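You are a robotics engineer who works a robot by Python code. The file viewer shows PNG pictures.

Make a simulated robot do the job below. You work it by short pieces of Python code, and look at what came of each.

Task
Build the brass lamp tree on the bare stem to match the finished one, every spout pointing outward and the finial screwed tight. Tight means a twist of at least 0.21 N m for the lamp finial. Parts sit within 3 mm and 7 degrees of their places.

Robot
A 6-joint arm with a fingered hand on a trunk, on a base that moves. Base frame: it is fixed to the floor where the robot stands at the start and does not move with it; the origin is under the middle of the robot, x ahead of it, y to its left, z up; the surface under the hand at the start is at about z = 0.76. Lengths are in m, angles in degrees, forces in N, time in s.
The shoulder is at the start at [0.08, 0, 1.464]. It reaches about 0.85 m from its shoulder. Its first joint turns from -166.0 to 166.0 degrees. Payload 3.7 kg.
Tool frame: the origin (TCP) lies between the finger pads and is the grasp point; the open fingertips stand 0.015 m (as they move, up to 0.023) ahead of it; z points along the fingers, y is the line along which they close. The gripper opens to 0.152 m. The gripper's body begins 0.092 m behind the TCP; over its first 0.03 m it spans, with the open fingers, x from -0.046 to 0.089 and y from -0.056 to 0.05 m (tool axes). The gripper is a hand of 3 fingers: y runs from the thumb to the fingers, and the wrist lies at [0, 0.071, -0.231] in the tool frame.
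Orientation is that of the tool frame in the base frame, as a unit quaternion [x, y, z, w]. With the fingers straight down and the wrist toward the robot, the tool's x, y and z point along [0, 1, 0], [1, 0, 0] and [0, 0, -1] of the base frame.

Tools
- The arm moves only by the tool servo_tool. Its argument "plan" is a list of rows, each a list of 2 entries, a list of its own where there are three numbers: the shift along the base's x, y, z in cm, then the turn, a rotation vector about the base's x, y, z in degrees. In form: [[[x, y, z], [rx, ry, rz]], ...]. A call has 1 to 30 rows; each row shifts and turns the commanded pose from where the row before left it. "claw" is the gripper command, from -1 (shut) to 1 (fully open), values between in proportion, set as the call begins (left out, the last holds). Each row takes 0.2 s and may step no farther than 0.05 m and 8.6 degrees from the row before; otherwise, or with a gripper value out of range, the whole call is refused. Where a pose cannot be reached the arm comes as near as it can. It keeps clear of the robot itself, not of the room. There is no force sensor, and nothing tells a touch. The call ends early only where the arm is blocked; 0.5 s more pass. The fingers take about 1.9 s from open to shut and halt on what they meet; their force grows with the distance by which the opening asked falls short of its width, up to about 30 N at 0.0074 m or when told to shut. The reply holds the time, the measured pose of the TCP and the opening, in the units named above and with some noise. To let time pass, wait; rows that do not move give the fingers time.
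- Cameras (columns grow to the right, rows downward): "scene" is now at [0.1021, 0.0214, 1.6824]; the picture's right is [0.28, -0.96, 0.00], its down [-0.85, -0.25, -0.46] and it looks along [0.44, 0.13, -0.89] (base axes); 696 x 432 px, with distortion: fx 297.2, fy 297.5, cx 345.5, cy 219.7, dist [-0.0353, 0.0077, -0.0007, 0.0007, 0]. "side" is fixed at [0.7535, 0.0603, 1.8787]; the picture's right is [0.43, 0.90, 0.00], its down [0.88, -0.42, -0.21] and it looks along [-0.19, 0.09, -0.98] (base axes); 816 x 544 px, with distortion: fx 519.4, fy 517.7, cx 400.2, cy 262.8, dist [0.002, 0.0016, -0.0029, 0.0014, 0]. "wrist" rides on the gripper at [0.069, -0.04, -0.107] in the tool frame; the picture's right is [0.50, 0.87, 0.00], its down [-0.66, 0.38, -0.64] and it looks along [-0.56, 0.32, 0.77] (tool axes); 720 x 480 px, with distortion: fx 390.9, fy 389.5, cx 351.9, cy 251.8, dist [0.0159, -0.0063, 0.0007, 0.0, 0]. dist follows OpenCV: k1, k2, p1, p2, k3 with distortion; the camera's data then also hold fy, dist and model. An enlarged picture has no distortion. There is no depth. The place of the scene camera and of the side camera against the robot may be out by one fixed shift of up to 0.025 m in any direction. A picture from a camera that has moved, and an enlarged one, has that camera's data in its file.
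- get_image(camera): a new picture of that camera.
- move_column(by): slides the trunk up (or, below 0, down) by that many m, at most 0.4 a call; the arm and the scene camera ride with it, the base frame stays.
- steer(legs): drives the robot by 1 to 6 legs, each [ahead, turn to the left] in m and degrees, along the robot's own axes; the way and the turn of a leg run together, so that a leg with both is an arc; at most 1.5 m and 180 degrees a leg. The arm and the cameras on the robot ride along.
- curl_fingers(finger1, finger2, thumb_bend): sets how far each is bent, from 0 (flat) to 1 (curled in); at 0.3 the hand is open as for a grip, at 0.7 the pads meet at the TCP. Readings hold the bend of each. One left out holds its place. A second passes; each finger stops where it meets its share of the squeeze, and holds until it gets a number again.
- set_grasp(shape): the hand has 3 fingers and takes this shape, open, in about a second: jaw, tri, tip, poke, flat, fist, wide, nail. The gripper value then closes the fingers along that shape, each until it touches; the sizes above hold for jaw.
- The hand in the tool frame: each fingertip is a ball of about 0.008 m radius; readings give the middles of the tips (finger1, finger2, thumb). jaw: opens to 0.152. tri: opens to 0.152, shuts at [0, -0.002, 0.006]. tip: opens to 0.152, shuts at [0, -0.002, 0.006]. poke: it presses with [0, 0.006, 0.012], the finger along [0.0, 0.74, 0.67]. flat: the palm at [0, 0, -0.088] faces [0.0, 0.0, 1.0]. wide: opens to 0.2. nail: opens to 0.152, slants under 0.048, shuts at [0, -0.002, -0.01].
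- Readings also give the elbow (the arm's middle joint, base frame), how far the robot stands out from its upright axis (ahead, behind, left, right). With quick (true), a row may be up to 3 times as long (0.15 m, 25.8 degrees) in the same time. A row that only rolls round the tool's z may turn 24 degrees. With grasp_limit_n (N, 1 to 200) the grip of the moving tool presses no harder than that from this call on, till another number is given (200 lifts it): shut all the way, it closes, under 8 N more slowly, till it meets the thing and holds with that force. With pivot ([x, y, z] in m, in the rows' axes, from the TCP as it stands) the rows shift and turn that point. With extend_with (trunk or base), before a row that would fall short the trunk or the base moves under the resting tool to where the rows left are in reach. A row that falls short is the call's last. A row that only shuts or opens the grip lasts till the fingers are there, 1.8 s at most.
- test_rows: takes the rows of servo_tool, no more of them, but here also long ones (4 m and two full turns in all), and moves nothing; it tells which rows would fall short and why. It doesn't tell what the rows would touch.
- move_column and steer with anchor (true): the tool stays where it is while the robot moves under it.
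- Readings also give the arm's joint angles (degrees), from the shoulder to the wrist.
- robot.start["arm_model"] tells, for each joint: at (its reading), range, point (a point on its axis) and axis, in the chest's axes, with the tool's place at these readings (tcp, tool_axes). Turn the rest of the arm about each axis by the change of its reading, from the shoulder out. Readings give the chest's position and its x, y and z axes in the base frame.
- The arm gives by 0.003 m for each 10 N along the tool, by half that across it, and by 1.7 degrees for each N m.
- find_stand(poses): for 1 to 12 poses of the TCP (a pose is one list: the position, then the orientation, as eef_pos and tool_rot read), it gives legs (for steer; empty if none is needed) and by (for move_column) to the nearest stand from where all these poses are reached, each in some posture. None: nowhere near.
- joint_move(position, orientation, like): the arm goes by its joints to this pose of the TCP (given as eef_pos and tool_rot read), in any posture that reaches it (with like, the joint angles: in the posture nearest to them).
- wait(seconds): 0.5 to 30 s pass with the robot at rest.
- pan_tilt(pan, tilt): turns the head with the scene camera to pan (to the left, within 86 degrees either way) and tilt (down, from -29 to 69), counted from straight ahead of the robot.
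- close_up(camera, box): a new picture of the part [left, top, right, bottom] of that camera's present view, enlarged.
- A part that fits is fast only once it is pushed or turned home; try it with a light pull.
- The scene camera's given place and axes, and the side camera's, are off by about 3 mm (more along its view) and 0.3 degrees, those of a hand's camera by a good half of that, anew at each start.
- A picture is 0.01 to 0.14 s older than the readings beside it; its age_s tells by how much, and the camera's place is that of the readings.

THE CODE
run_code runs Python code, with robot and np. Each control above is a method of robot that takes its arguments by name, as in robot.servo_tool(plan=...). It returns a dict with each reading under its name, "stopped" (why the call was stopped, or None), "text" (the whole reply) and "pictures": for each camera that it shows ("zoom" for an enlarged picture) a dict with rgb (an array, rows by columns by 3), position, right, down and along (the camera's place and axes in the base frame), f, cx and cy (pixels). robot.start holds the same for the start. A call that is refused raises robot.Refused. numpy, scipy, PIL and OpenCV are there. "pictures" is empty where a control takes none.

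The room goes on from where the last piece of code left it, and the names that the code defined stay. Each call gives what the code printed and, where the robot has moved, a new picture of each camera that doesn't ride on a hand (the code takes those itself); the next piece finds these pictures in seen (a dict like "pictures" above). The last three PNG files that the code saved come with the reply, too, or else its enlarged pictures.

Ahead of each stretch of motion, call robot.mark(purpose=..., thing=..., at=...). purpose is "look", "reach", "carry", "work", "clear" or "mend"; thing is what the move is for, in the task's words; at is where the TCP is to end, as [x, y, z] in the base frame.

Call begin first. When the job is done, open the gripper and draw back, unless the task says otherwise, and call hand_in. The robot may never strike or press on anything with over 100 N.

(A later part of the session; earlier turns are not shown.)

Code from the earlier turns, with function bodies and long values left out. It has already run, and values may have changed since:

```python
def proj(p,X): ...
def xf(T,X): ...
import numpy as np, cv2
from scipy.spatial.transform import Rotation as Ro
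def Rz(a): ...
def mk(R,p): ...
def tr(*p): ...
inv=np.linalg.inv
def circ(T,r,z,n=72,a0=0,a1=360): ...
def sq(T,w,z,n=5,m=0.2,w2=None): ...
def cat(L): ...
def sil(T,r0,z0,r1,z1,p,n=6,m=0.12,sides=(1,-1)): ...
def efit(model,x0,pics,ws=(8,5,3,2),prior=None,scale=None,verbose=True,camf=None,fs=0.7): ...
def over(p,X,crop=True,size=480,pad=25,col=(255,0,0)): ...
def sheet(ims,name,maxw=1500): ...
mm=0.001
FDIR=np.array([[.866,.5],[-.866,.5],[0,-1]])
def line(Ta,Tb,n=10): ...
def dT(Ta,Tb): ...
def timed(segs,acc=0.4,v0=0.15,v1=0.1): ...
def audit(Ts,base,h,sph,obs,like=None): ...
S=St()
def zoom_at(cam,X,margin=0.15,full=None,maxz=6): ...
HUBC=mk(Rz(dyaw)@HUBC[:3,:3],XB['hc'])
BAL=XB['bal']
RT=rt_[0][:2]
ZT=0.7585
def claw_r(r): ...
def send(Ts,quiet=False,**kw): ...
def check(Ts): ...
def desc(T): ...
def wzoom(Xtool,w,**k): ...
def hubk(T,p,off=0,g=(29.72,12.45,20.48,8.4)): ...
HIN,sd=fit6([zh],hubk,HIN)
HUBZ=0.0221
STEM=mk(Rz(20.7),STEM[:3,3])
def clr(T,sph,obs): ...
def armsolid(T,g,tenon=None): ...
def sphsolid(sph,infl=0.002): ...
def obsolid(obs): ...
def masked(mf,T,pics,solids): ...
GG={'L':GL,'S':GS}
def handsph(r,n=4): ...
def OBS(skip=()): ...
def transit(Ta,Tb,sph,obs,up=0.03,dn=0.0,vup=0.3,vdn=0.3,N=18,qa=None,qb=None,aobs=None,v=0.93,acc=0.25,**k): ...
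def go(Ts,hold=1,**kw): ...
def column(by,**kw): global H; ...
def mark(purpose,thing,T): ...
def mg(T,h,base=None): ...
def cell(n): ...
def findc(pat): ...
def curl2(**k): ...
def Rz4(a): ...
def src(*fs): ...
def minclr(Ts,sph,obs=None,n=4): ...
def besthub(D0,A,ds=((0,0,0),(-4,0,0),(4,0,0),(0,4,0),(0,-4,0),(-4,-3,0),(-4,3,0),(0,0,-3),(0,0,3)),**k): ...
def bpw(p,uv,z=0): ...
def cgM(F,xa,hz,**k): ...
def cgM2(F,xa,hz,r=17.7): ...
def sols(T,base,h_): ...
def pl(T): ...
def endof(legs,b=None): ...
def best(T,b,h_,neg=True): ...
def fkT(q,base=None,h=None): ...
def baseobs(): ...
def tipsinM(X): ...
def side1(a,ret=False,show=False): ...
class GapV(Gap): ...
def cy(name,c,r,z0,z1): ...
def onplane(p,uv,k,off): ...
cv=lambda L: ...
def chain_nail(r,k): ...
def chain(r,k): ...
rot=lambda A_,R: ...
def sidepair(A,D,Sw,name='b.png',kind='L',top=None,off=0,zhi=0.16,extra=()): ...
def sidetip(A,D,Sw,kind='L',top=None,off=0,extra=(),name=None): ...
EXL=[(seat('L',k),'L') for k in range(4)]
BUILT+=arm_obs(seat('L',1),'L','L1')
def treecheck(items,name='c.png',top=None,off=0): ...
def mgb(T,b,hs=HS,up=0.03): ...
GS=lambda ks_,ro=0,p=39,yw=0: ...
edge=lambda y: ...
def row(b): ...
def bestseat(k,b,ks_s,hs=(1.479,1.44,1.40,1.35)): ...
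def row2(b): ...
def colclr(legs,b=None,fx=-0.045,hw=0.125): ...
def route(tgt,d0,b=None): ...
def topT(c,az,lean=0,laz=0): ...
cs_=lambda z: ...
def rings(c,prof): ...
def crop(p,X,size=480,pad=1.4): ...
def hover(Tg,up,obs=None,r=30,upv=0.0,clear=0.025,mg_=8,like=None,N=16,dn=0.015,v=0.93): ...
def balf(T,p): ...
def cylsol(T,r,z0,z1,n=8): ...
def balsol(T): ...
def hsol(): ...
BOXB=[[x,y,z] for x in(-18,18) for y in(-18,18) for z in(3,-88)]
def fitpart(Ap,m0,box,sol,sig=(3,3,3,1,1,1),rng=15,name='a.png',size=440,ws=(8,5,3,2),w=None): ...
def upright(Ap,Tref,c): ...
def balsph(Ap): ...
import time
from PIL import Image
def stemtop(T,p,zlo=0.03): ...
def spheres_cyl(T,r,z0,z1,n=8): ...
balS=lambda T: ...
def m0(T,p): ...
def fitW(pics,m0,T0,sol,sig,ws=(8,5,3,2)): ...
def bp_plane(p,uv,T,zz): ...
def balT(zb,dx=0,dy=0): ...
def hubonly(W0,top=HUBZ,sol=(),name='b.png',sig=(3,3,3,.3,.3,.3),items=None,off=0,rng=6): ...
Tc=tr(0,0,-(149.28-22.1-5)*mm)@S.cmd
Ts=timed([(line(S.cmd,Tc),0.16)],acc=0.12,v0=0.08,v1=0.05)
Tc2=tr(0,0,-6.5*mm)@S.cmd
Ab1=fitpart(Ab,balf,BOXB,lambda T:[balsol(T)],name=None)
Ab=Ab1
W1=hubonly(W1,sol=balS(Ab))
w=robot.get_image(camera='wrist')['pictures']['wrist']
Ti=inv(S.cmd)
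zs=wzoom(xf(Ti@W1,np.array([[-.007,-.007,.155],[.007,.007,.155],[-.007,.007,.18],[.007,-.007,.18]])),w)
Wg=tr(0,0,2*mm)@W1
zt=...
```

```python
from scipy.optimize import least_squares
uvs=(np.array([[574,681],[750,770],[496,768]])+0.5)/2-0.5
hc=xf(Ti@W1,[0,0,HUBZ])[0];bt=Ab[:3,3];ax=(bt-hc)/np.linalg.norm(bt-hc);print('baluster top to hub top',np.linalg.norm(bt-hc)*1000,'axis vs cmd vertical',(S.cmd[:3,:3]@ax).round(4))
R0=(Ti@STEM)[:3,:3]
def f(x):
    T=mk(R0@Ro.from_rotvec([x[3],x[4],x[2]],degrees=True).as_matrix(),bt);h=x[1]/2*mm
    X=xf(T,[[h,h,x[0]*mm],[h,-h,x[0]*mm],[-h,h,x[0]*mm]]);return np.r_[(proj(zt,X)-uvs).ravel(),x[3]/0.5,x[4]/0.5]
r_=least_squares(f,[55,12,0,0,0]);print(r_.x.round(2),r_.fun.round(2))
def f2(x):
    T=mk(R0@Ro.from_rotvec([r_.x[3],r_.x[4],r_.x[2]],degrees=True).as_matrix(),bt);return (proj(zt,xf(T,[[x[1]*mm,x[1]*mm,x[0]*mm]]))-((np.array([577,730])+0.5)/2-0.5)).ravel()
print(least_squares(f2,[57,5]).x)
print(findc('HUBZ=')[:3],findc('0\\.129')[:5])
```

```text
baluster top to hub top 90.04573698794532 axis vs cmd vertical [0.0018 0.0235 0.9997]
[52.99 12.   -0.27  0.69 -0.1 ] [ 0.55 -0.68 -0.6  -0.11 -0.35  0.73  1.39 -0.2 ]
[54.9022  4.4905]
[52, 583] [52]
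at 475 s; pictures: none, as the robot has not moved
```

```python
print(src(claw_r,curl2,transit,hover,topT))
mark('clear','baluster',tr(0,0,0.11)@S.cmd)
Tq=tr(0,0,6*mm)@S.cmd
r=go([S.cmd,tr(0,0,4*mm)@S.cmd,Tq,Tq],hold=1,claw=claw_r(34))
Ab2=fitpart(Ab,lambda T,p:cat([circ(T,12.5*mm,0,40),circ(T,9.3*mm,0,24),sil(T,12.5*mm,-0.003,12.5*mm,-0.022,p,10)]),BOXB,lambda T:[balsol(T),obsolid([('s','b',T@tr(0,0,0.035),np.array([.0075,.0075,.035]))])],name=None)
W2=hubonly(tr(0,0,5*mm)@W1,sol=balS(Ab2),name=None)
print('bal top vs hub',(xf(inv(W2)@S.cmd@Ab2,[0,0,0])[0]*1000).round(2))
w=robot.get_image(camera='wrist')['pictures']['wrist'];Ti=inv(S.cmd)
zf=wzoom(xf(Ti@W2@tr(0,0,HUBZ),np.array([[-.03,-.03,0],[.03,.03,0],[-.03,.03,0],[.03,-.03,0]])*0.7),w)
sheet([over(zf,np.r_[circ(Ti@W2,.02972,HUBZ,60)[0],circ(Ti@W2,.0125,HUBZ,30)[0]],crop=False,size=900)],'a.png',maxw=1400)
```

```text
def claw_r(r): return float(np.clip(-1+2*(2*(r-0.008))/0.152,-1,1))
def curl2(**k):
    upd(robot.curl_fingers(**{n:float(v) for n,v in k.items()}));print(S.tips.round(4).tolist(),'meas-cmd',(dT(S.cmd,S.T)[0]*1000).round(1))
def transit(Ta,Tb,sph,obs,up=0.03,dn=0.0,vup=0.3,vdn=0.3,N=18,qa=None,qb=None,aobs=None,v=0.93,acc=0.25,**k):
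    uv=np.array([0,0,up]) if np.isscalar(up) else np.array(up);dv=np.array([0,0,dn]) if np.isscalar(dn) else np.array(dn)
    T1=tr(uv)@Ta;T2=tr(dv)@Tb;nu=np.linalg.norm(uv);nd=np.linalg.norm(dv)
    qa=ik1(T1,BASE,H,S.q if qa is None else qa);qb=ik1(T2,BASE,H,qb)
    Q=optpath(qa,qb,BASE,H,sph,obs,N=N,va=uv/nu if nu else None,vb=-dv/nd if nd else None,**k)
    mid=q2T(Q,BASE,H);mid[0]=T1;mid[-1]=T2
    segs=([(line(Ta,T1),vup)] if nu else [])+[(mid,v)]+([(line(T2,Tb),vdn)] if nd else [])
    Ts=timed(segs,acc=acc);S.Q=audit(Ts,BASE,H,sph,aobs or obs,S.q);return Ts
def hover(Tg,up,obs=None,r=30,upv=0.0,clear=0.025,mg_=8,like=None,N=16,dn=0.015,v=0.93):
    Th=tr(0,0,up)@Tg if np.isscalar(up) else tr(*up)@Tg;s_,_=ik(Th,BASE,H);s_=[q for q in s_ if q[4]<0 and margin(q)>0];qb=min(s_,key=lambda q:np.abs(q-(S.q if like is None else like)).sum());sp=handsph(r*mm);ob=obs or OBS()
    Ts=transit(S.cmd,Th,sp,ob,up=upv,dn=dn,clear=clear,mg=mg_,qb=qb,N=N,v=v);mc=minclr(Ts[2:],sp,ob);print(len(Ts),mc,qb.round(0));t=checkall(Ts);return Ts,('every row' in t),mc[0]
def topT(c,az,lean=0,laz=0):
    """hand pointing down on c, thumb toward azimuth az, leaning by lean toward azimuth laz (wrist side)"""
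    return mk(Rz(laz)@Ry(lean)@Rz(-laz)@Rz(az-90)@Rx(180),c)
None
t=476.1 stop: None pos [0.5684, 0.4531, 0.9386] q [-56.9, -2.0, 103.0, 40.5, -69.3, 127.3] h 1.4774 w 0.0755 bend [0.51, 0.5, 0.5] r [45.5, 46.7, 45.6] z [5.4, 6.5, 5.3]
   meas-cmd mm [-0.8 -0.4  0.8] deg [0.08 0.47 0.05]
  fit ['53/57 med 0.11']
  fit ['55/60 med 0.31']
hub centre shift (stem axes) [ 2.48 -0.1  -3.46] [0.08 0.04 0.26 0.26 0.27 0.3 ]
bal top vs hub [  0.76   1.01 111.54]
at 477 s; pictures: scene, side, a.png
```

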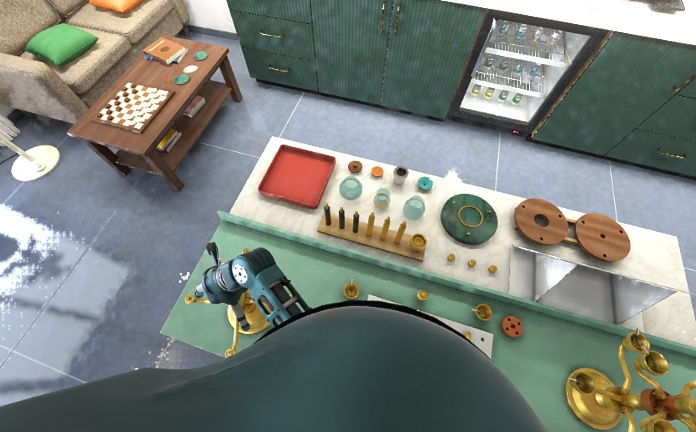

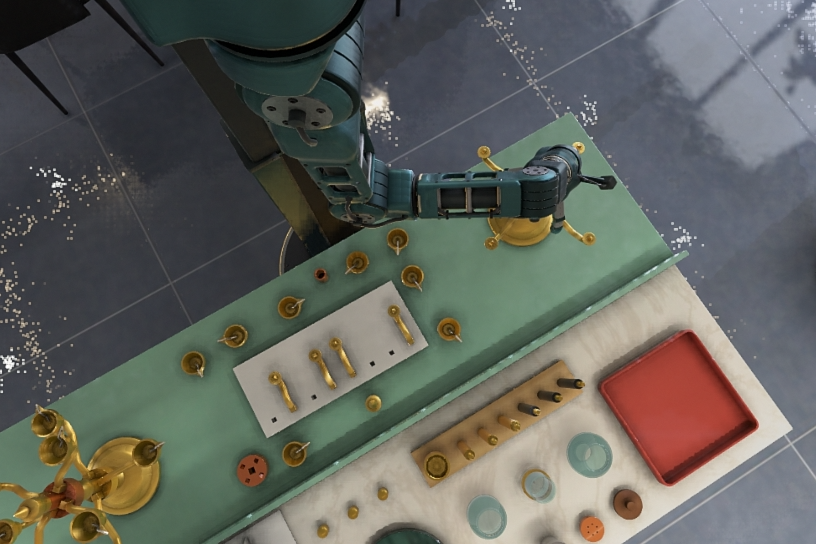

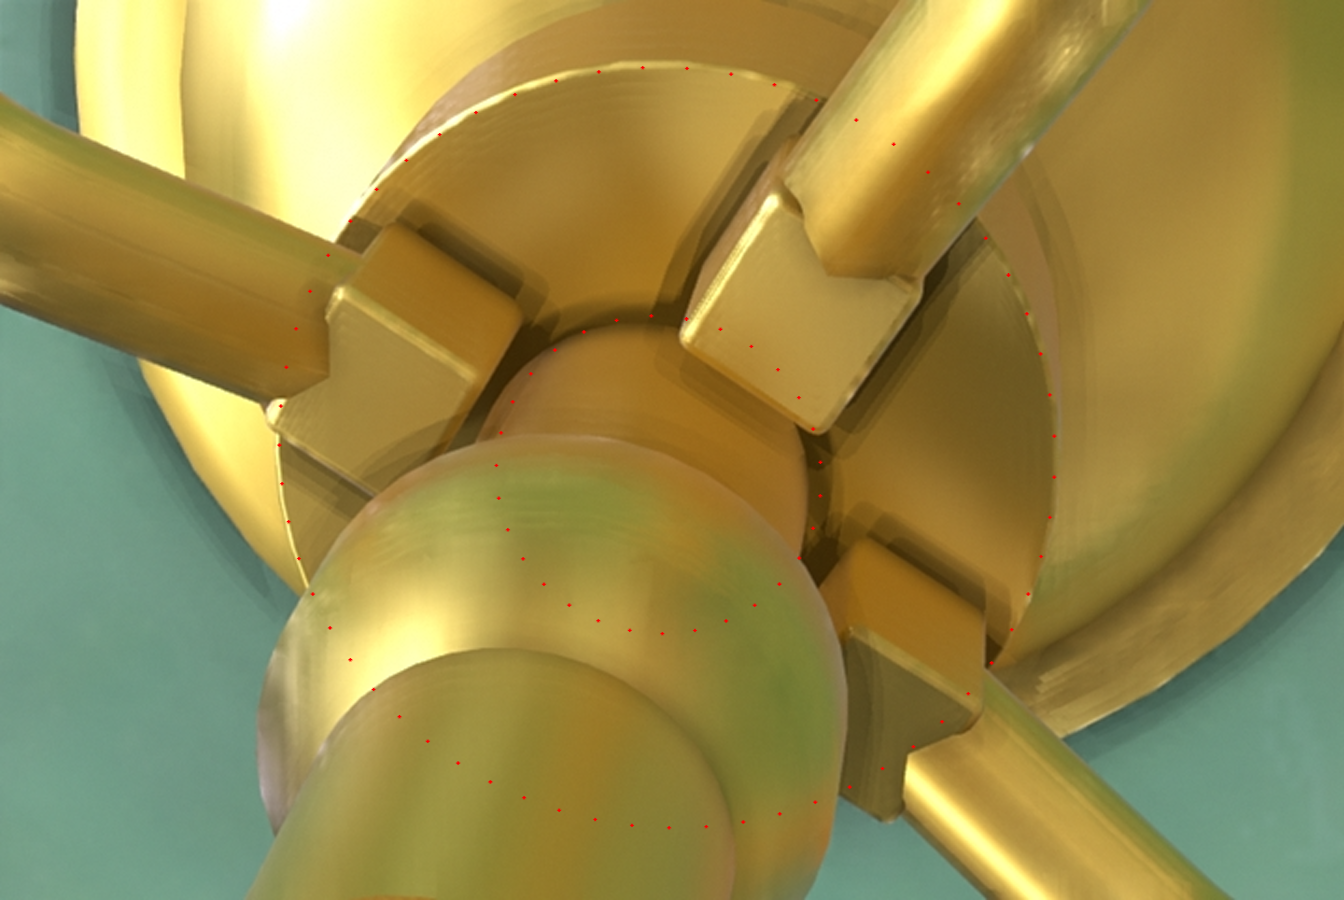

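```python
print(S.rt, RT, BAL.round(4) if 'BAL' in globals() else None, ZT)
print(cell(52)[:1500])
zr=zoom_at('side',np.array([[RT[0]-.04,RT[1],0.83],[RT[0]+.04,RT[1],0.83],[RT[0]-.04,RT[1],1.08],[RT[0]+.04,RT[1],1.08]]),margin=0.05)
Image.fromarray(zr['rgb']).resize((1440,960),Image.BICUBIC).save('a.png');print(zr['rgb'].shape,zr['f'])
```

```text
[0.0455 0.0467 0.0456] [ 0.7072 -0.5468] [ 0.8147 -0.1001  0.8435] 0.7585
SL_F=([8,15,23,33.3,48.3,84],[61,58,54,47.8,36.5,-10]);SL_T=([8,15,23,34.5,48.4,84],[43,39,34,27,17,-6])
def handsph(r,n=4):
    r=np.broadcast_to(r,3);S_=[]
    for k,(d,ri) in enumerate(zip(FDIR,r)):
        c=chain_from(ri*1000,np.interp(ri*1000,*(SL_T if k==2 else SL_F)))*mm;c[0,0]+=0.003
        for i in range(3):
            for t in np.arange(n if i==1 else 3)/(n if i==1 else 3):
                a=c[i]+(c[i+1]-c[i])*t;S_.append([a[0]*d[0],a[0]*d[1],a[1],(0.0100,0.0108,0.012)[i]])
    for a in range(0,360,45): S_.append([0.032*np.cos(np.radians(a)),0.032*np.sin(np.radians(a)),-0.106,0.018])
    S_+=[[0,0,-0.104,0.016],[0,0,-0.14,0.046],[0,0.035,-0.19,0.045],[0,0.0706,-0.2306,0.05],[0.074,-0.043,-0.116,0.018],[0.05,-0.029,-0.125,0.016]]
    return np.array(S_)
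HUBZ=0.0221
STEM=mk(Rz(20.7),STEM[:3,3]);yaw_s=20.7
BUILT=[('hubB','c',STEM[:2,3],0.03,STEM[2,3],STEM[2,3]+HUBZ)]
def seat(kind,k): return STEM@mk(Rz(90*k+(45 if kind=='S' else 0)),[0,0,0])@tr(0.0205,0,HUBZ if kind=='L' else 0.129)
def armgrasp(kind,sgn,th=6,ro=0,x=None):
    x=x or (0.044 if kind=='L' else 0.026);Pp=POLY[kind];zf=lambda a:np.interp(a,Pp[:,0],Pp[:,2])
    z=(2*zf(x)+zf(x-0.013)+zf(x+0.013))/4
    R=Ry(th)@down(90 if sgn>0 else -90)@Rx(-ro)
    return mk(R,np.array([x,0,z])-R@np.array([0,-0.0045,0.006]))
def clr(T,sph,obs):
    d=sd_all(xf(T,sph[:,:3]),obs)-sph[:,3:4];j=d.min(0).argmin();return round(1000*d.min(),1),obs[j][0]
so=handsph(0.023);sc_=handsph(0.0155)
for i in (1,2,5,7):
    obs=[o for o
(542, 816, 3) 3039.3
at 477 s; pictures: a.png
```

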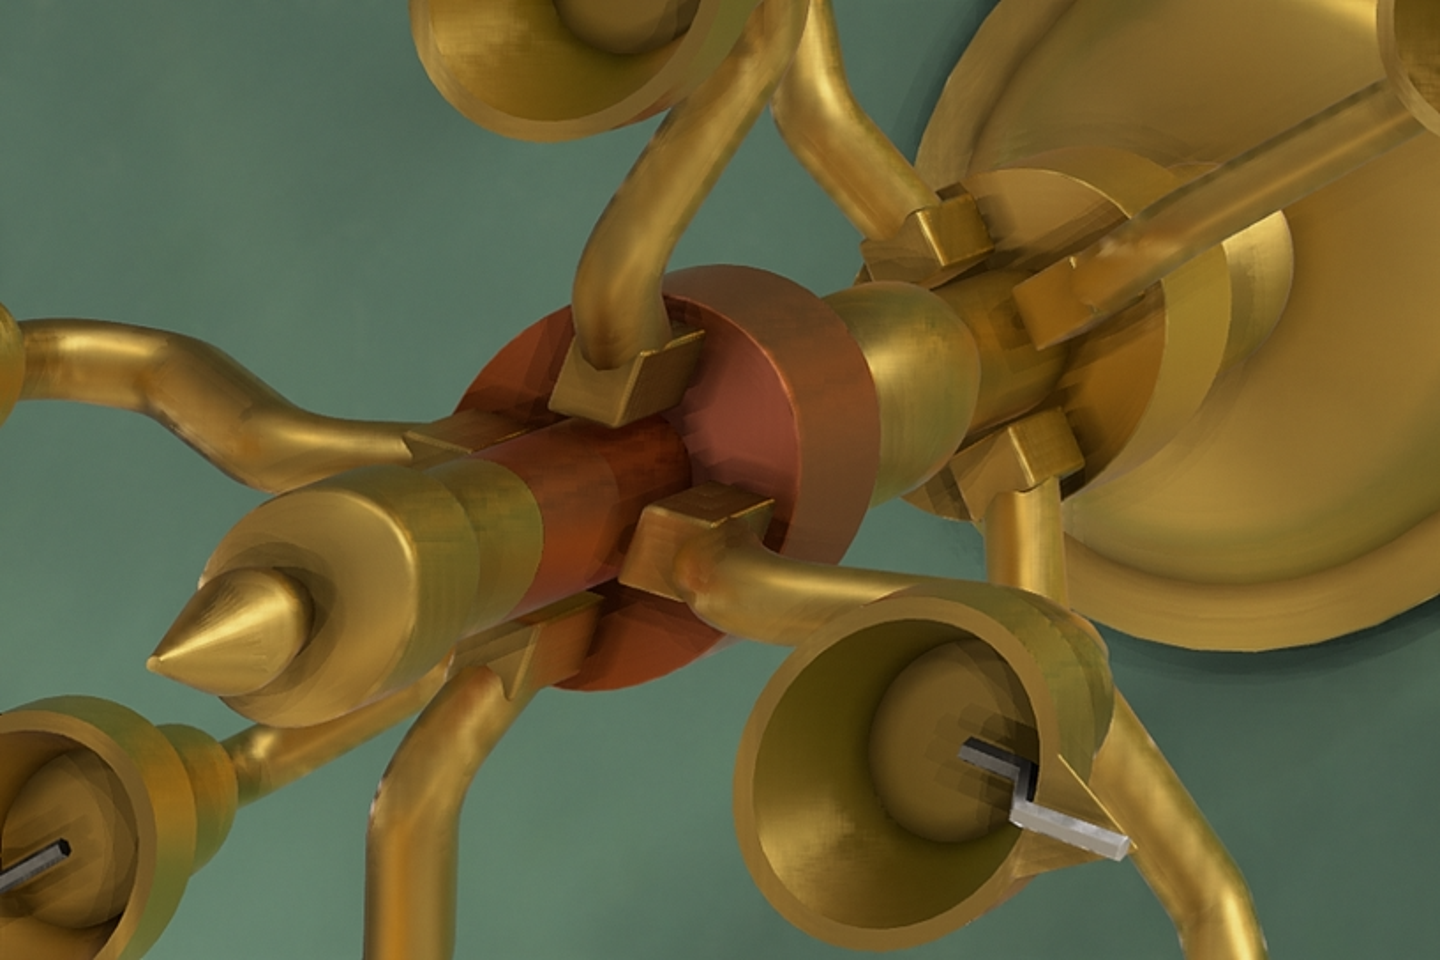

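```python
sc=816/1440
pt=lambda a:(np.array(a,float)+0.5)*sc-0.5
feat={'b_top':(29.8,[(1000,169),(1070,178),(1120,210),(1166,340),(1150,410),(1110,465),(1075,492)]),
'b_bot':(30,[(1080,147),(1140,157),(1185,185),(1229,290),(1222,350),(1195,405)]),
'c_top':(29.8,[(680,298),(740,328),(785,385),(802,450),(795,510),(500,350),(540,317),(460,400)]),
'c_bot':(30,[(730,265),(790,281),(845,330),(875,390),(880,450),(865,520),(845,557)]),
's_top':(12.5,[(500,464),(530,487),(543,525),(535,570),(512,609)]),
's_bot':(12.5,[(670,422),(688,450),(692,475)]),
'bal_bot':(12.5,[(1010,271),(1066,355),(1055,385)])}
def resid(x):
    out=[]
    for j,(k,(rr,pp)) in enumerate(feat.items()):
        zz=0.8606 if j==0 else x[1+j];Q=bp_plane(zr,pt(pp),np.eye(4),zz);out+=list(np.hypot(Q[:,0]-x[0],Q[:,1]-x[1])*1000-rr)
    out+=list((proj(zr,[[x[0],x[1],x[8]]])[0]-pt((152,663)))/3)
    return np.array(out)
r_=least_squares(resid,[RT[0],RT[1],.84,.967,.945,1.003,.967,.86,1.067],x_scale=0.001)
print(r_.x[:2],{k:round((v-0.8606)*1000,1) for k,v in zip(list(feat)[1:]+['tip'],r_.x[2:])},np.abs(r_.fun).mean().round(2),r_.fun.round(1))
```

```text
[ 0.7075 -0.5456] {'b_bot': np.float64(-20.4), 'c_top': np.float64(106.9), 'c_bot': np.float64(86.2), 's_top': np.float64(142.8), 's_bot': np.float64(106.7), 'bal_bot': np.float64(0.2), 'tip': np.float64(207.5)} 0.18 [ 0.1 -0.2 -0.3 -0.1  0.5  0.1 -0.2 -0.1  0.1  0.4  0.1 -0.1 -0.6 -0.2 -0.1  0.1  0.2 -0.2 -0.1  0.3 -0.1 -0.1 -0.1 -0.4 -0.   0.1  0.4  0.3  0.2  0.2 -0.  -0.3  0.
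  0.2  0.  -0.1 -0.1 -0.2  0.3  0.1  0.2]
at 477 s; pictures: none, as the robot has not moved
```

```python
print(desc(HUBC) if np.shape(HUBC)==(4,4) else HUBC, desc(HIN), [o[0] for o in OBS()])
BUILT.append(('bal','c',STEM[:2,3],0.0185,STEM[2,3]+HUBZ,STEM[2,3]+0.107)) if not any(b[0]=='bal' for b in BUILT) else None
print([b[:2] for b in BUILT],[o[0] for o in OBS()])
HC=mk(Rz(-2.5),np.array(HUBC)[:3,3] if np.shape(HUBC)==(4,4) else HUBC)
def hubgrasp(az,lean,lrel):
    R=topT([0,0,0],az,lean,az+lrel);tips=xf(R,np.c_[FDIR*0.038 if np.shape(FDIR)[1]==2 else FDIR[:,:2]*0.038,np.full(3,0.006)])
    zc=HC[2,3]-0.0085;R[:3,3]=np.r_[HC[:2,3]-tips[:,:2].mean(0),zc-(tips[:,2].max()+tips[:,2].min())/2];return R
res=[];t0=time.time()
for az in (50,60,70,170,180,190,-50,-60,-70):
  for lean,lrel in [(0,0)]+[(l,r) for l in (8,) for r in range(0,360,45)]:
    G=hubgrasp(az,lean,lrel);mp=[(min(mg(G,h),mg(tr(0,0,.06)@G,h)),h) for h in (1.25,1.32,1.40,1.479)]
    if max(mp)[0]<6: continue
    for k in range(4):
        Pl=STEM@Rz4(90*k-0.5)@tr(0,0,0.129)@inv(HC)@G
        ms=[(min(mg(Pl,h),mg(tr(0,0,.085)@Pl,h)),h) for h in (1.32,1.40,1.479)]
        res.append((min(max(mp)[0],max(ms)[0]),az,lean,lrel,k,round((az+22.7+90*k+180)%360-180),[m[0] for m in mp],[m[0] for m in ms]))
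res.sort(key=lambda a:-a[0]);print(time.time()-t0)
for r_ in res[:25]: print(r_)
print()
for r_ in [r for r in res if r[2]==0][:8]: print(r_)
```

```text
p [ 811.86 -299.47  780.4 ] yaw -2.48 tilt(x,y) [0. 0.] p [-1.96 -0.81 -2.22] yaw -175.41 tilt(x,y) [-0.19  0.13] ['table', 'lip', 'back', 'easel', 'rack', 'refU', 'refC', 'refcup94', 'refarm94', 'refsp94', 'refcup184', 'refarm184', 'refsp184', 'refcup4', 'refarm4', 'refsp4', 'c0', 'sp0', 'c1', 'sp1', 'c2', 'sp2', 'c3', 'sp3', 'c4', 'sp4', 'c5', 'sp5', 'c6', 'sp6', 'c7', 'sp7', 'a0t0', 'a0t1', 'a0t2', 'a0d', 'a0p', 'a0b', 'a3t0', 'a3t1', 'a3t2', 'a3d', 'a3p', 'a3b', 'a4t0', 'a4t1', 'a4t2', 'a4d', 'a4p', 'a4b', 'a6t0', 'a6t1', 'a6t2', 'a6d', 'a6p', 'a6b', 'hc', 'fin', 'slv', 'foot', 'dome', 'collar', 'stem', 'stud', 'hubB', 'L3t0', 'L3t1', 'L3t2', 'L3d', 'L3p', 'L3b', 'L2t0', 'L2t1', 'L2t2', 'L2d', 'L2p', 'L2b', 'L0t0', 'L0t1', 'L0t2', 'L0d', 'L0p', 'L0b', 'L1t0', 'L1t1', 'L1t2', 'L1d', 'L1p', 'L1b']
[('hubB', 'c'), ('L3t0', 'k'), ('L3t1', 'k'), ('L3t2', 'k'), ('L3d', 'c'), ('L3p', 'c'), ('L3b', 'b'), ('L2t0', 'k'), ('L2t1', 'k'), ('L2t2', 'k'), ('L2d', 'c'), ('L2p', 'c'), ('L2b', 'b'), ('L0t0', 'k'), ('L0t1', 'k'), ('L0t2', 'k'), ('L0d', 'c'), ('L0p', 'c'), ('L0b', 'b'), ('L1t0', 'k'), ('L1t1', 'k'), ('L1t2', 'k'), ('L1d', 'c'), ('L1p', 'c'), ('L1b', 'b'), ('bal', 'c')] ['table', 'lip', 'back', 'easel', 'rack', 'refU', 'refC', 'refcup94', 'refarm94', 'refsp94', 'refcup184', 'refarm184', 'refsp184', 'refcup4', 'refarm4', 'refsp4', 'c0', 'sp0', 'c1', 'sp1', 'c2', 'sp2', 'c3', 'sp3', 'c4', 'sp4', 'c5', 'sp5', 'c6', 'sp6', 'c7', 'sp7', 'a0t0', 'a0t1', 'a0t2', 'a0d', 'a0p', 'a0b', 'a3t0', 'a3t1', 'a3t2', 'a3d', 'a3p', 'a3b', 'a4t0', 'a4t1', 'a4t2', 'a4d', 'a4p', 'a4b', 'a6t0', 'a6t1', 'a6t2', 'a6d', 'a6p', 'a6b', 'hc', 'fin',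 'slv', 'foot', 'dome', 'collar', 'stem', 'stud', 'hubB', 'L3t0', 'L3t1', 'L3t2', 'L3d', 'L3p', 'L3b', 'L2t0', 'L2t1', 'L2t2', 'L2d', 'L2p', 'L2b', 'L0t0', 'L0t1', 'L0t2', 'L0d', 'L0p', 'L0b', 'L1t0', 'L1t1', 'L1t2', 'L1d', 'L1p', 'L1b', 'bal']
0.3520386219024658
(21, -70, 8, 180, 1, 43, [13, 18, 21, -99], [-4, 10, 23])
(21, -70, 8, 225, 1, 43, [13, 16, 21, -99], [-6, 10, 21])
(18, -70, 8, 135, 1, 43, [12, 18, 11, -99], [-6, 7, 21])
(16, -70, 8, 90, 1, 43, [11, 17, -99, -99], [-10, 2, 16])
(16, -70, 8, 135, 2, 133, [12, 18, 11, -99], [-9, 2, 16])
(15, -70, 0, 0, 1, 43, [11, 15, 8, -99], [-11, 3, 19])
(15, -70, 8, 90, 2, 133, [11, 17, -99, -99], [-13, 0, 15])
(15, -70, 8, 270, 1, 43, [12, 14, 15, -99], [-11, 6, 22])
(14, -70, 8, 180, 2, 133, [13, 18, 21, -99], [-7, 2, 14])
(13, -60, 8, 135, 1, 53, [2, 6, 13, -99], [-5, 7, 15])
(13, -70, 8, 0, 1, 43, [10, 13, -99, -99], [-16, -2, 13])
(13, -70, 8, 45, 1, 43, [10, 15, -99, -99], [-14, -1, 13])
(13, -70, 8, 315, 1, 43, [11, 13, 0, -99], [-14, 1, 17])
(10, -60, 8, 135, 2, 143, [2, 6, 13, -99], [-11, -1, 10])
(10, -70, 0, 0, 2, 133, [11, 15, 8, -99], [-14, -2, 10])
(10, -70, 8, 45, 2, 133, [10, 15, -99, -99], [-17, -3, 10])
(9, -60, 8, 180, 1, 53, [2, 5, 9, -99], [-3, 10, 17])
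(9, -70, 8, 225, 2, 133, [13, 16, 21, -99], [-9, 0, 9])
(8, -60, 8, 180, 2, 143, [2, 5, 9, -99], [-10, -1, 8])
(6, -60, 0, 0, 1, 53, [1, 3, 6, -99], [-10, 5, 14])
(6, -70, 8, 0, 2, 133, [10, 13, -99, -99], [-19, -7, 6])
(6, -70, 8, 270, 2, 133, [12, 14, 15, -99], [-14, -4, 6])
(5, -60, 0, 0, 2, 143, [1, 3, 6, -99], [-16, -6, 5])
(5, -70, 8, 315, 2, 133, [11, 13, 0, -99], [-17, -7, 5])
(0, 50, 8, 90, 1, 163, [3, 13, -99, -99], [-19, -11, 0])

(15, -70, 0, 0, 1, 43, [11, 15, 8, -99], [-11, 3, 19])
(10, -70, 0, 0, 2, 133, [11, 15, 8, -99], [-14, -2, 10])
(6, -60, 0, 0, 1, 53, [1, 3, 6, -99], [-10, 5, 14])
(5, -60, 0, 0, 2, 143, [1, 3, 6, -99], [-16, -6, 5])
(-19, -60, 0, 0, 0, -37, [1, 3, 6, -99], [-32, -27, -19])
(-24, -70, 0, 0, 0, -47, [11, 15, 8, -99], [-36, -32, -24])
(-34, -70, 0, 0, 3, -137, [11, 15, 8, -99], [-46, -44, -34])
(-38, -60, 0, 0, 3, -127, [1, 3, 6, -99], [-51, -49, -38])
at 477 s; pictures: none, as the robot has not moved
```

```python
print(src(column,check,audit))
G=hubgrasp(-70,4,180);ob=[o for o in OBS() if o[0]!='hc']
for r__ in (0.038,0.047): print(r__,clr(G,handsph(r__),[o for o in ob if o[0]!='table']),clr(G,handsph(r__),ob))
print([(h,mg(G,h),mg(tr(0,0,.04)@G,h)) for h in (1.32,1.34,1.36,1.38,1.40)])
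Pl=STEM@Rz4(90-0.5)@tr(0,0,0.129)@inv(HC)@G;print([(dz,mg(tr(0,0,dz)@Pl,1.479)) for dz in (0,.04,.085,.11)])
DH=0.118
Ts,ok,c_=hover(G,DH+0.04,r=50,upv=0.10,dn=0.0,N=18);print(ok,c_)
for T in Ts[::3]: print(np.round(T[:3,3],3),end=' ')
print(minclr(Ts[:6],handsph(0.084),OBS()))
```

```text
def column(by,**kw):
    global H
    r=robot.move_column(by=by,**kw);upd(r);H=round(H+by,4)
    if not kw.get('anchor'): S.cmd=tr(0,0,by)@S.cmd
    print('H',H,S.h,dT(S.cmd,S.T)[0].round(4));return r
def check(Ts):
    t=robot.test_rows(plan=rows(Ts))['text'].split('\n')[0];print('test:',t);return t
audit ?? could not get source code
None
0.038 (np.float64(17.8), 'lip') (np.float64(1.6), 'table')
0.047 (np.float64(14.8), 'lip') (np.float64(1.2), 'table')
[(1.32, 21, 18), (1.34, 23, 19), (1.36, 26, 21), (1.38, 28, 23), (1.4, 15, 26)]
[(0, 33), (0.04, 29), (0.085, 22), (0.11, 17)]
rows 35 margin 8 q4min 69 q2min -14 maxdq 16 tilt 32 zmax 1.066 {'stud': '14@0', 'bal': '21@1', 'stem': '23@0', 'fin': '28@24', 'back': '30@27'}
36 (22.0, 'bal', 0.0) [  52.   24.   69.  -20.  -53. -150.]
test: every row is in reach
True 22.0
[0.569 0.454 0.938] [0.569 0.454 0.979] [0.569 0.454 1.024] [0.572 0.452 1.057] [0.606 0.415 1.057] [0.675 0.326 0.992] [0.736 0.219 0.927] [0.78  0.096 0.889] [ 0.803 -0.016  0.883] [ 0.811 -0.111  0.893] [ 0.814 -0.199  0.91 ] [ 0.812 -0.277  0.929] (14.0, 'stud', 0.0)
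at 477 s; pictures: scene, side
```

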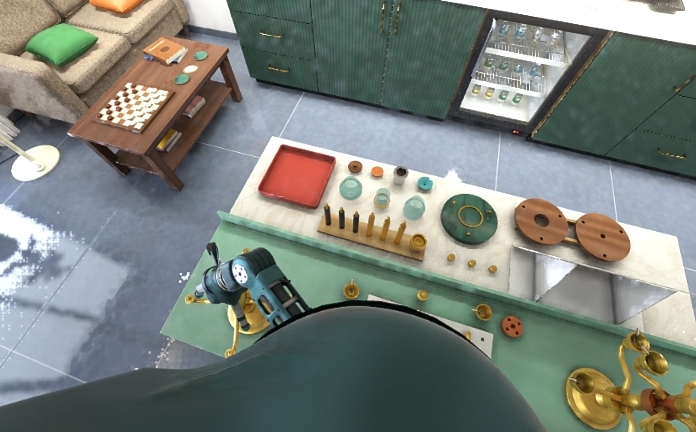

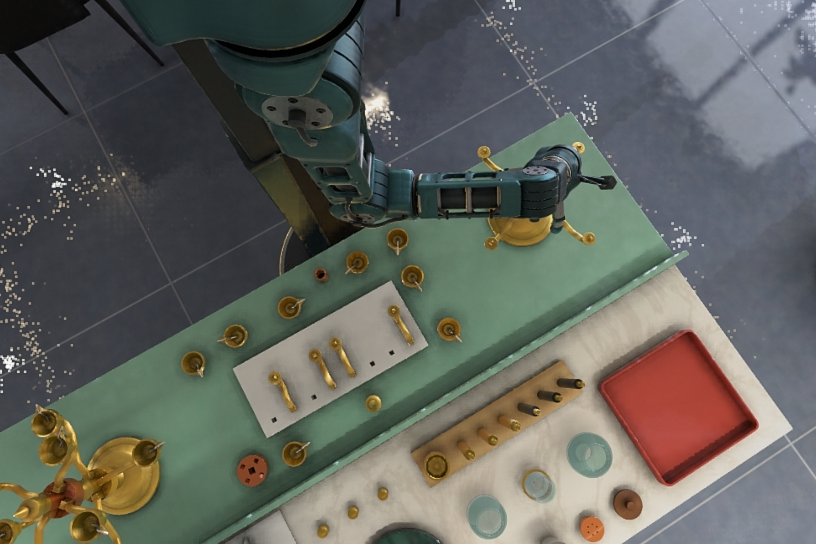

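```python
mark('reach','copper hub',G)
r=go(Ts,claw=claw_r(0.047))
if not r['stopped']:
    column(-DH)
    print(S.q)
    hm=lambda T,p:hubk(T,p,45)
    BOXH=[[-33,-33,0],[33,33,0],[-33,33,0],[33,-33,0]]
    Ah=fitpart(inv(S.cmd)@HC,hm,BOXH,lambda T:[],sig=(3,3,3,.3,.3,2),rng=25)
    print(desc(S.cmd@Ah),'\n',desc(HC),S.sd.round(2))
```

```text
t=484.8 stop: None pos [0.8106, -0.2996, 0.9345] q [51.9, 24.0, 69.4, -19.9, -53.5, -150.7] h 1.4777 w 0.0781 bend [0.5, 0.5, 0.5] r [47.5, 47.0, 46.5] z [5.2, 5.7, 5.9]
   meas-cmd mm [-1.1 -0.5 -0.7] deg [0.04 0.02 0.06]
t=486.8 stop: None pos [0.8108, -0.2999, 0.8181] q [51.9, 24.0, 69.4, -20.0, -53.5, -150.5] h 1.3606 w 0.0781 bend [0.5, 0.5, 0.5] r [47.5, 47.0, 46.5] z [5.2, 5.7, 5.9]
H 1.36 1.3606 [-0.0009 -0.0008  0.0009]
[  51.9   24.    69.4  -20.   -53.5 -150.5]
  fit ['193/194 med 0.23']
p [ 812.63 -298.25  779.17] yaw -2.55 tilt(x,y) [0.24 0.19] 
 p [ 811.86 -299.47  780.4 ] yaw -2.50 tilt(x,y) [ 0. -0.] [0.06 0.06 0.16 0.18 0.17 0.14]
at 487 s; pictures: scene, side, a.png
```

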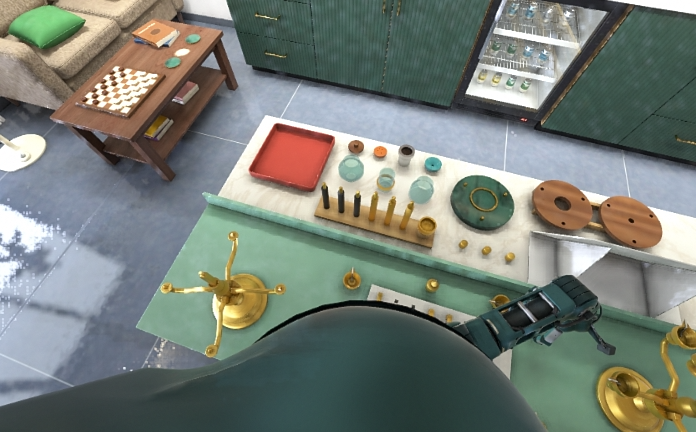

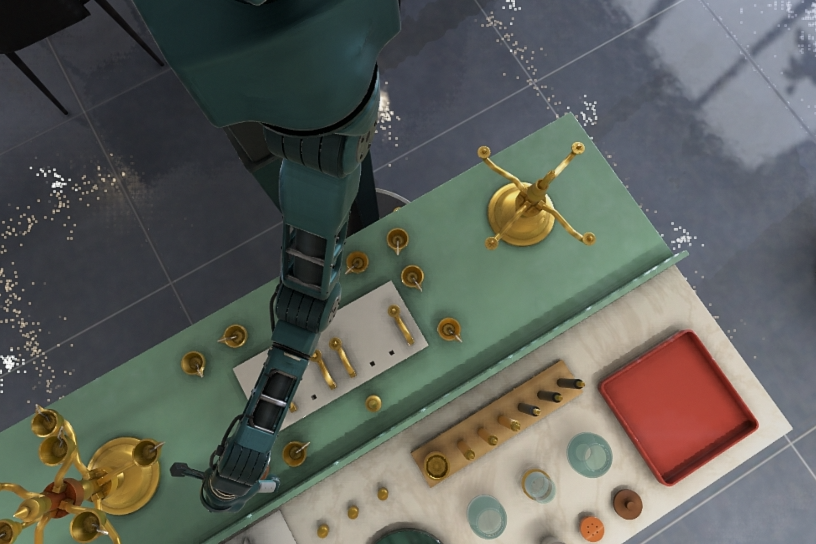

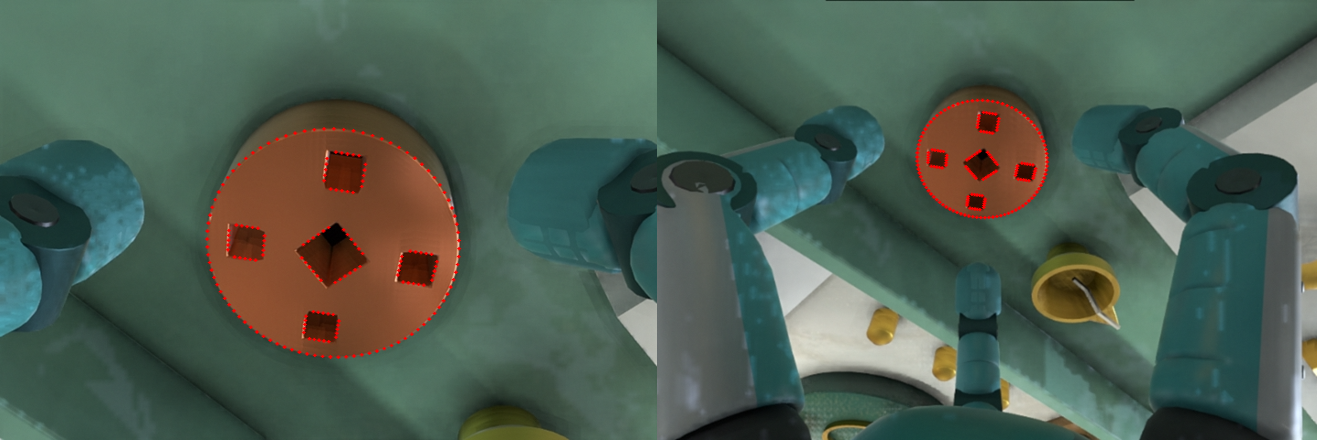

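```python
Ahw=S.cmd@Ah
Xs=xf(STEM,np.array([[-.032,-.032,.02],[.032,.032,.02],[.032,-.032,.02],[-.032,.032,.02],[0,0,.18]]))
z1=zoom_at('side',Xs,margin=0.05);z2=zoom_at('scene',Xs,margin=0.05)
def tm(p,zb=0.107): return np.r_[circ(STEM,.0298,HUBZ,50)[0],circ(STEM,.0125,zb,24)[0],circ(STEM,.0125,HUBZ,24)[0],sq(STEM,0.012,0.160,4)[0],circ(STEM,.003,.177,10)[0]]
sheet([over(z1,tm(z1),crop=False,size=900)],'a.png',maxw=1400);sheet([over(z2,tm(z2),crop=False,size=860)],'b.png',maxw=1400);print(z1['rgb'].shape,z2['rgb'].shape)
```

```text
(542, 816, 3) (434, 696, 3)
at 487 s; pictures: a.png, b.png
```

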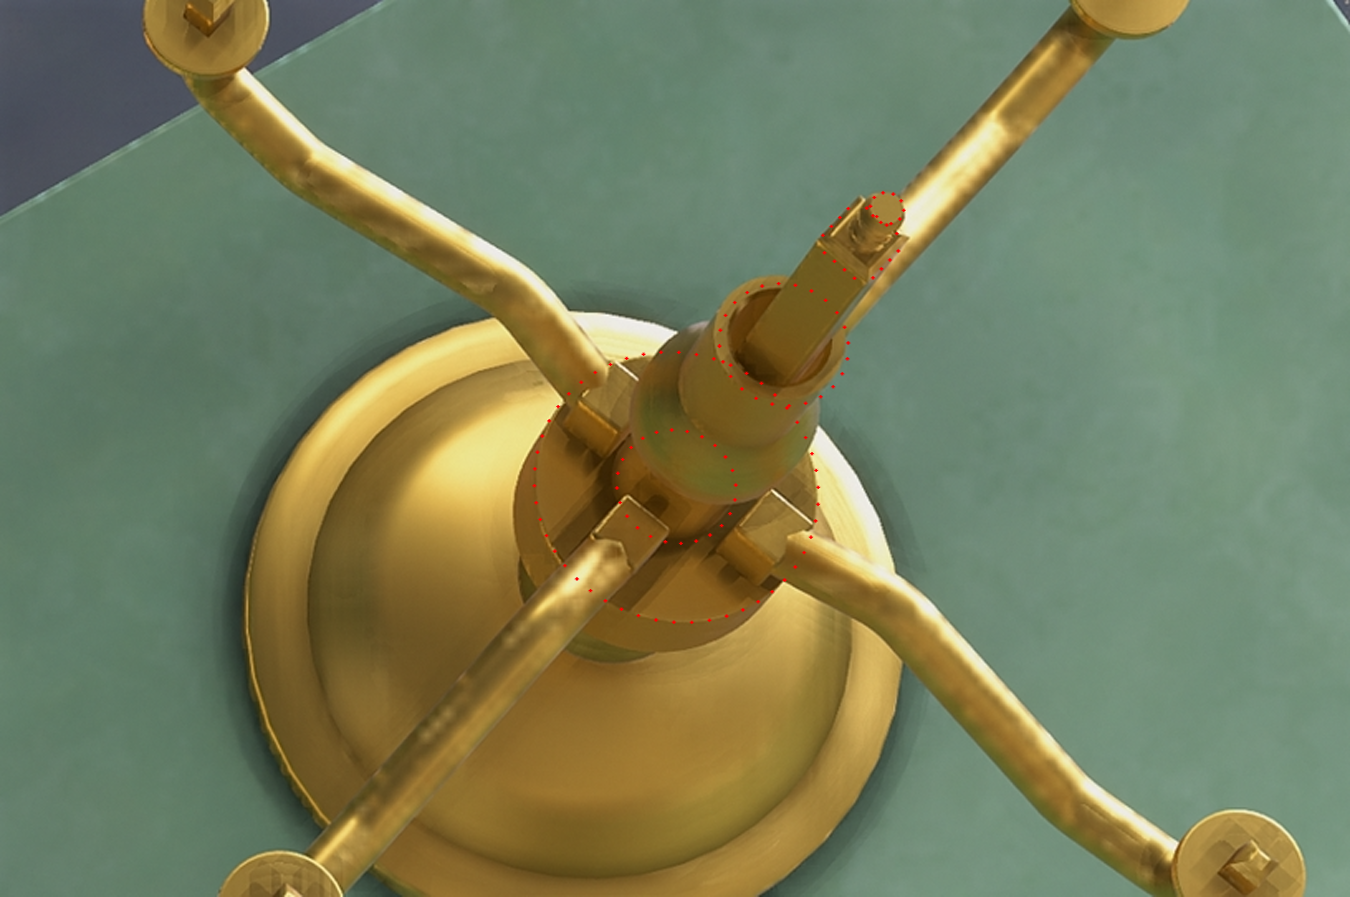

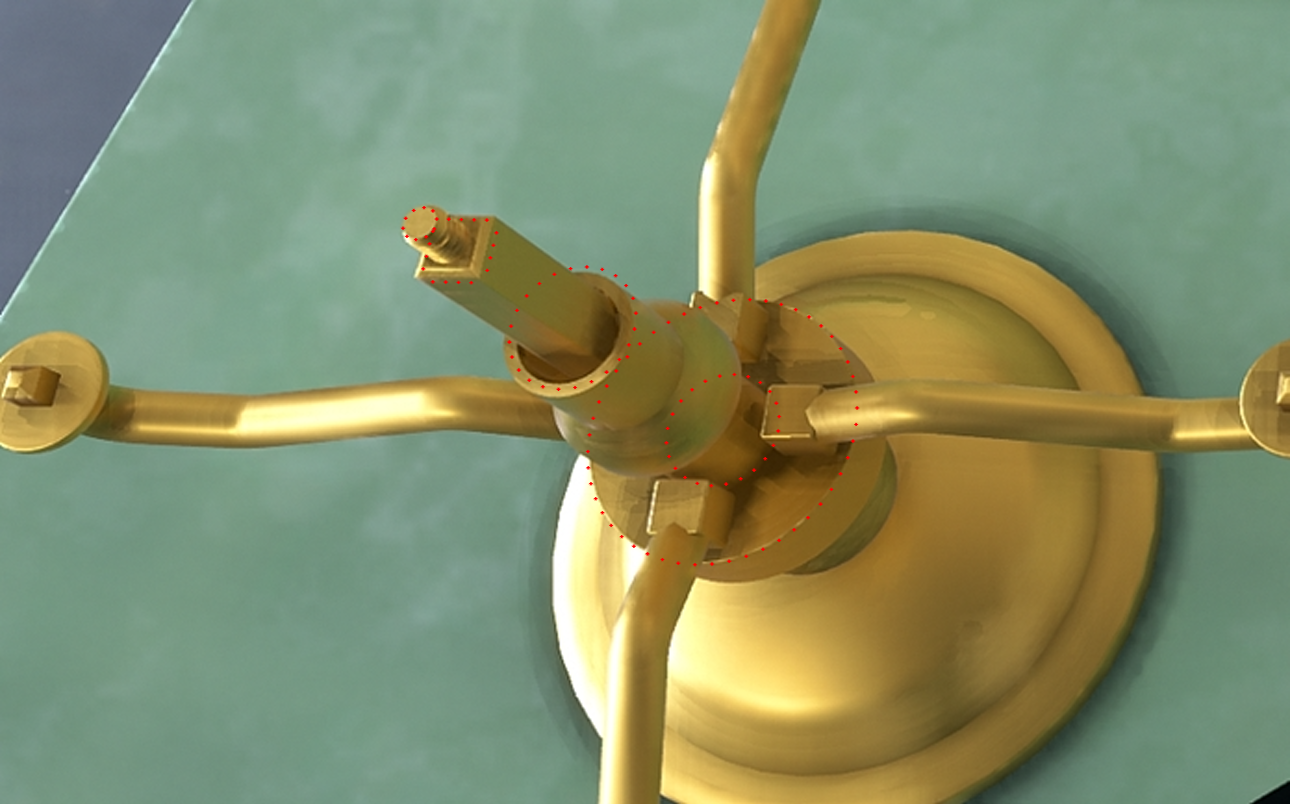

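```python
stS=obsolid([('s','b',STEM@tr(0,0,0.135),np.array([.0066,.0066,.03]))]);bS=[sphsolid(spheres_cyl(STEM,0.0135,0.03,0.1,10),0.0),balsol(STEM@tr(0,0,.107))]
armM=[armsolid(T_,GG[k_]) for T_,k_ in EXL]
sh=[]
for p in (z1,z2):
    e1,e2=np.array(p['right']),np.array(p['down'])
    mh=masked(lambda T,p:circ(T,0.0298,HUBZ,120),STEM,[p],bS+armM+[stS])
    m2=lambda T,p:cat([mh(T,p),circ(T,.00306,.177,16)])
    x,_=efit(lambda x,p:m2(tr((x[0]*e1+x[1]*e2)*mm)@STEM,p),[0,0],[p],ws=(4,3,2));sh.append(tr((x[0]*e1+x[1]*e2)*mm));print(x)
B0=STEM@tr(0,0,.107)
mb=masked(lambda T,p,r=0:cat([circ(T,.0125,0,60)]),B0,[z1,z2],[stS])
x,sd=efit(lambda x,p:mb(sh[0 if p is z1 else 1]@B0@tr(x*mm),p),[0,0,0],[z1,z2],ws=(8,5,3,2));print('baluster top off (stem axes)',x.round(2),sd.round(2))
sheet([over(p,mb(s_@B0@tr(x*mm),p)[0],size=440) for p,s_ in zip((z1,z2),sh)],'a.png')
```

```text
fit ['81/87 med 0.43']
[-0.0189 -0.0162]
  fit ['75/86 med 0.58']
[ 0.2492 -0.3735]
  fit ['26/49 med 0.57', '27/45 med 0.74']
baluster top off (stem axes) [ 1.07  1.09 -0.63] [0.11 0.3  0.63]
at 487 s; pictures: a.png
```

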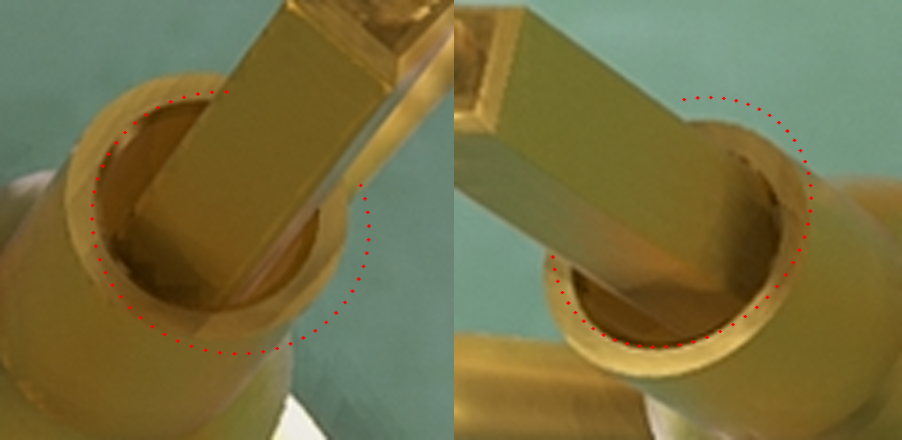

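```python
mb=masked(lambda T,p,r=0:cat([circ(T,.0125,0,60),circ(T,.0098,0,50)]),B0@tr(-1.5*mm,0.7*mm,0),[z1,z2],[stS])
x,sd=efit(lambda x,p:mb(sh[0 if p is z1 else 1]@B0@tr(x*mm),p),[-1.5,0.7,0],[z1,z2],ws=(4,3,2));print('baluster top off (stem axes)',x.round(2),sd.round(2))
sheet([over(p,mb(s_@B0@tr(x*mm),p)[0],size=440) for p,s_ in zip((z1,z2),sh)],'a.png')
treecheck(EXL,'b.png')
```

```text
fit ['77/84 med 0.30', '70/74 med 0.34']
baluster top off (stem axes) [-1.83  0.65 -0.35] [0.05 0.16 0.33]
L 21 disc off (radial, tangential) [0.59 1.4 ] ray [0.09 0.44]
L 111 disc off (radial, tangential) [-0.31  2.57] ray [0.58 0.05]
L -159 disc off (radial, tangential) [0.41 3.71] ray [ 0.18 -0.44]
L -69 disc off (radial, tangential) [1.88 2.69] ray [-0.31 -0.05]
at 487 s; pictures: a.png, b.png
```

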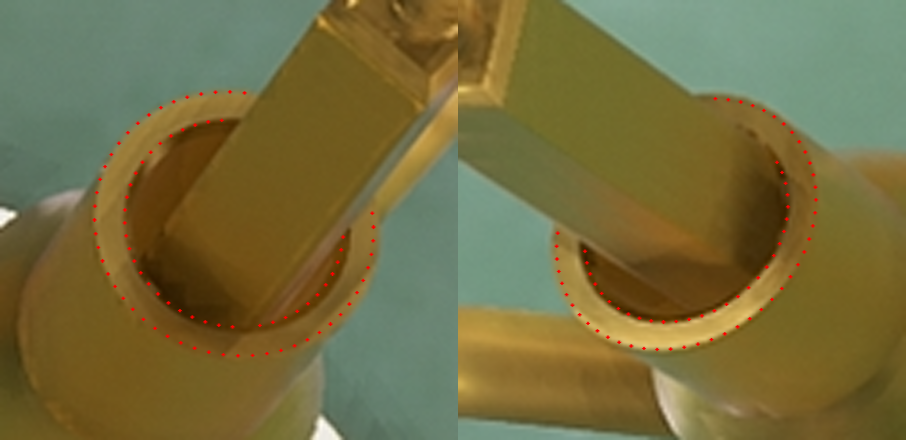

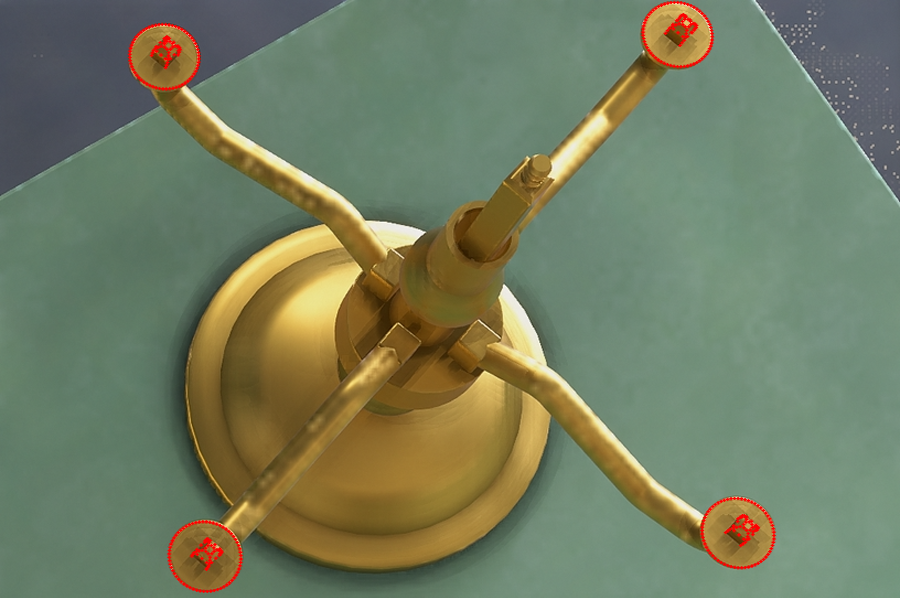

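```python
Hm=mk(Rz(-2.55),Ahw[:3,3]);Tg=tr(0,0,0.5*mm)@Hm@inv(HC)@G
print(dT(S.cmd,Tg))
Ts=timed([(line(S.cmd,Tg),0.2)],acc=0.12,v0=0.1,v1=0.05);print(len(Ts))
r=go(Ts,hold=0)
r=send([S.cmd,S.cmd],claw=-1,grasp_limit_n=15)
Ah=fitpart(inv(S.cmd)@Hm,hm,BOXH,lambda T:[],sig=(3,3,3,1,1,2),rng=25)
print(desc(S.cmd@Ah),'\n',desc(Ah),S.sd.round(2))
```

```text
(array([ 0.0008,  0.0012, -0.0407]), array([-0.  , -0.  , -0.05]))
6
t=488.6 stop: None pos [0.8103, -0.3001, 0.7757] q [51.8, 25.3, 58.2, -23.3, -44.4, -145.6] h 1.3606 w 0.0781 bend [0.5, 0.5, 0.5] r [46.7, 47.0, 46.5] z [6.3, 5.7, 5.9]
   meas-cmd mm [-2.2 -2.2 -0.8] deg [ 0.04  0.01 -0.01]
t=490.1 stop: None pos [0.8103, -0.2989, 0.777] q [51.8, 25.3, 58.3, -23.1, -44.6, -145.7] h 1.3606 w 0.058 bend [0.56, 0.54, 0.54] r [34.6, 39.3, 38.7] z [5.5, 5.9, 6.4]
   meas-cmd mm [-2.2 -1.   0.5] deg [ 0.15  0.03 -0.01]
  fit ['194/194 med 0.25']
p [ 813.89 -298.48  779.4 ] yaw -2.52 tilt(x,y) [0.06 0.14] 
 p [-1.11 -1.27 -2.83] yaw -157.58 tilt(x,y) [-0.1  -3.89] [0.06 0.06 0.12 0.15 0.15 0.14]
at 490 s; pictures: scene, side, a.png
```

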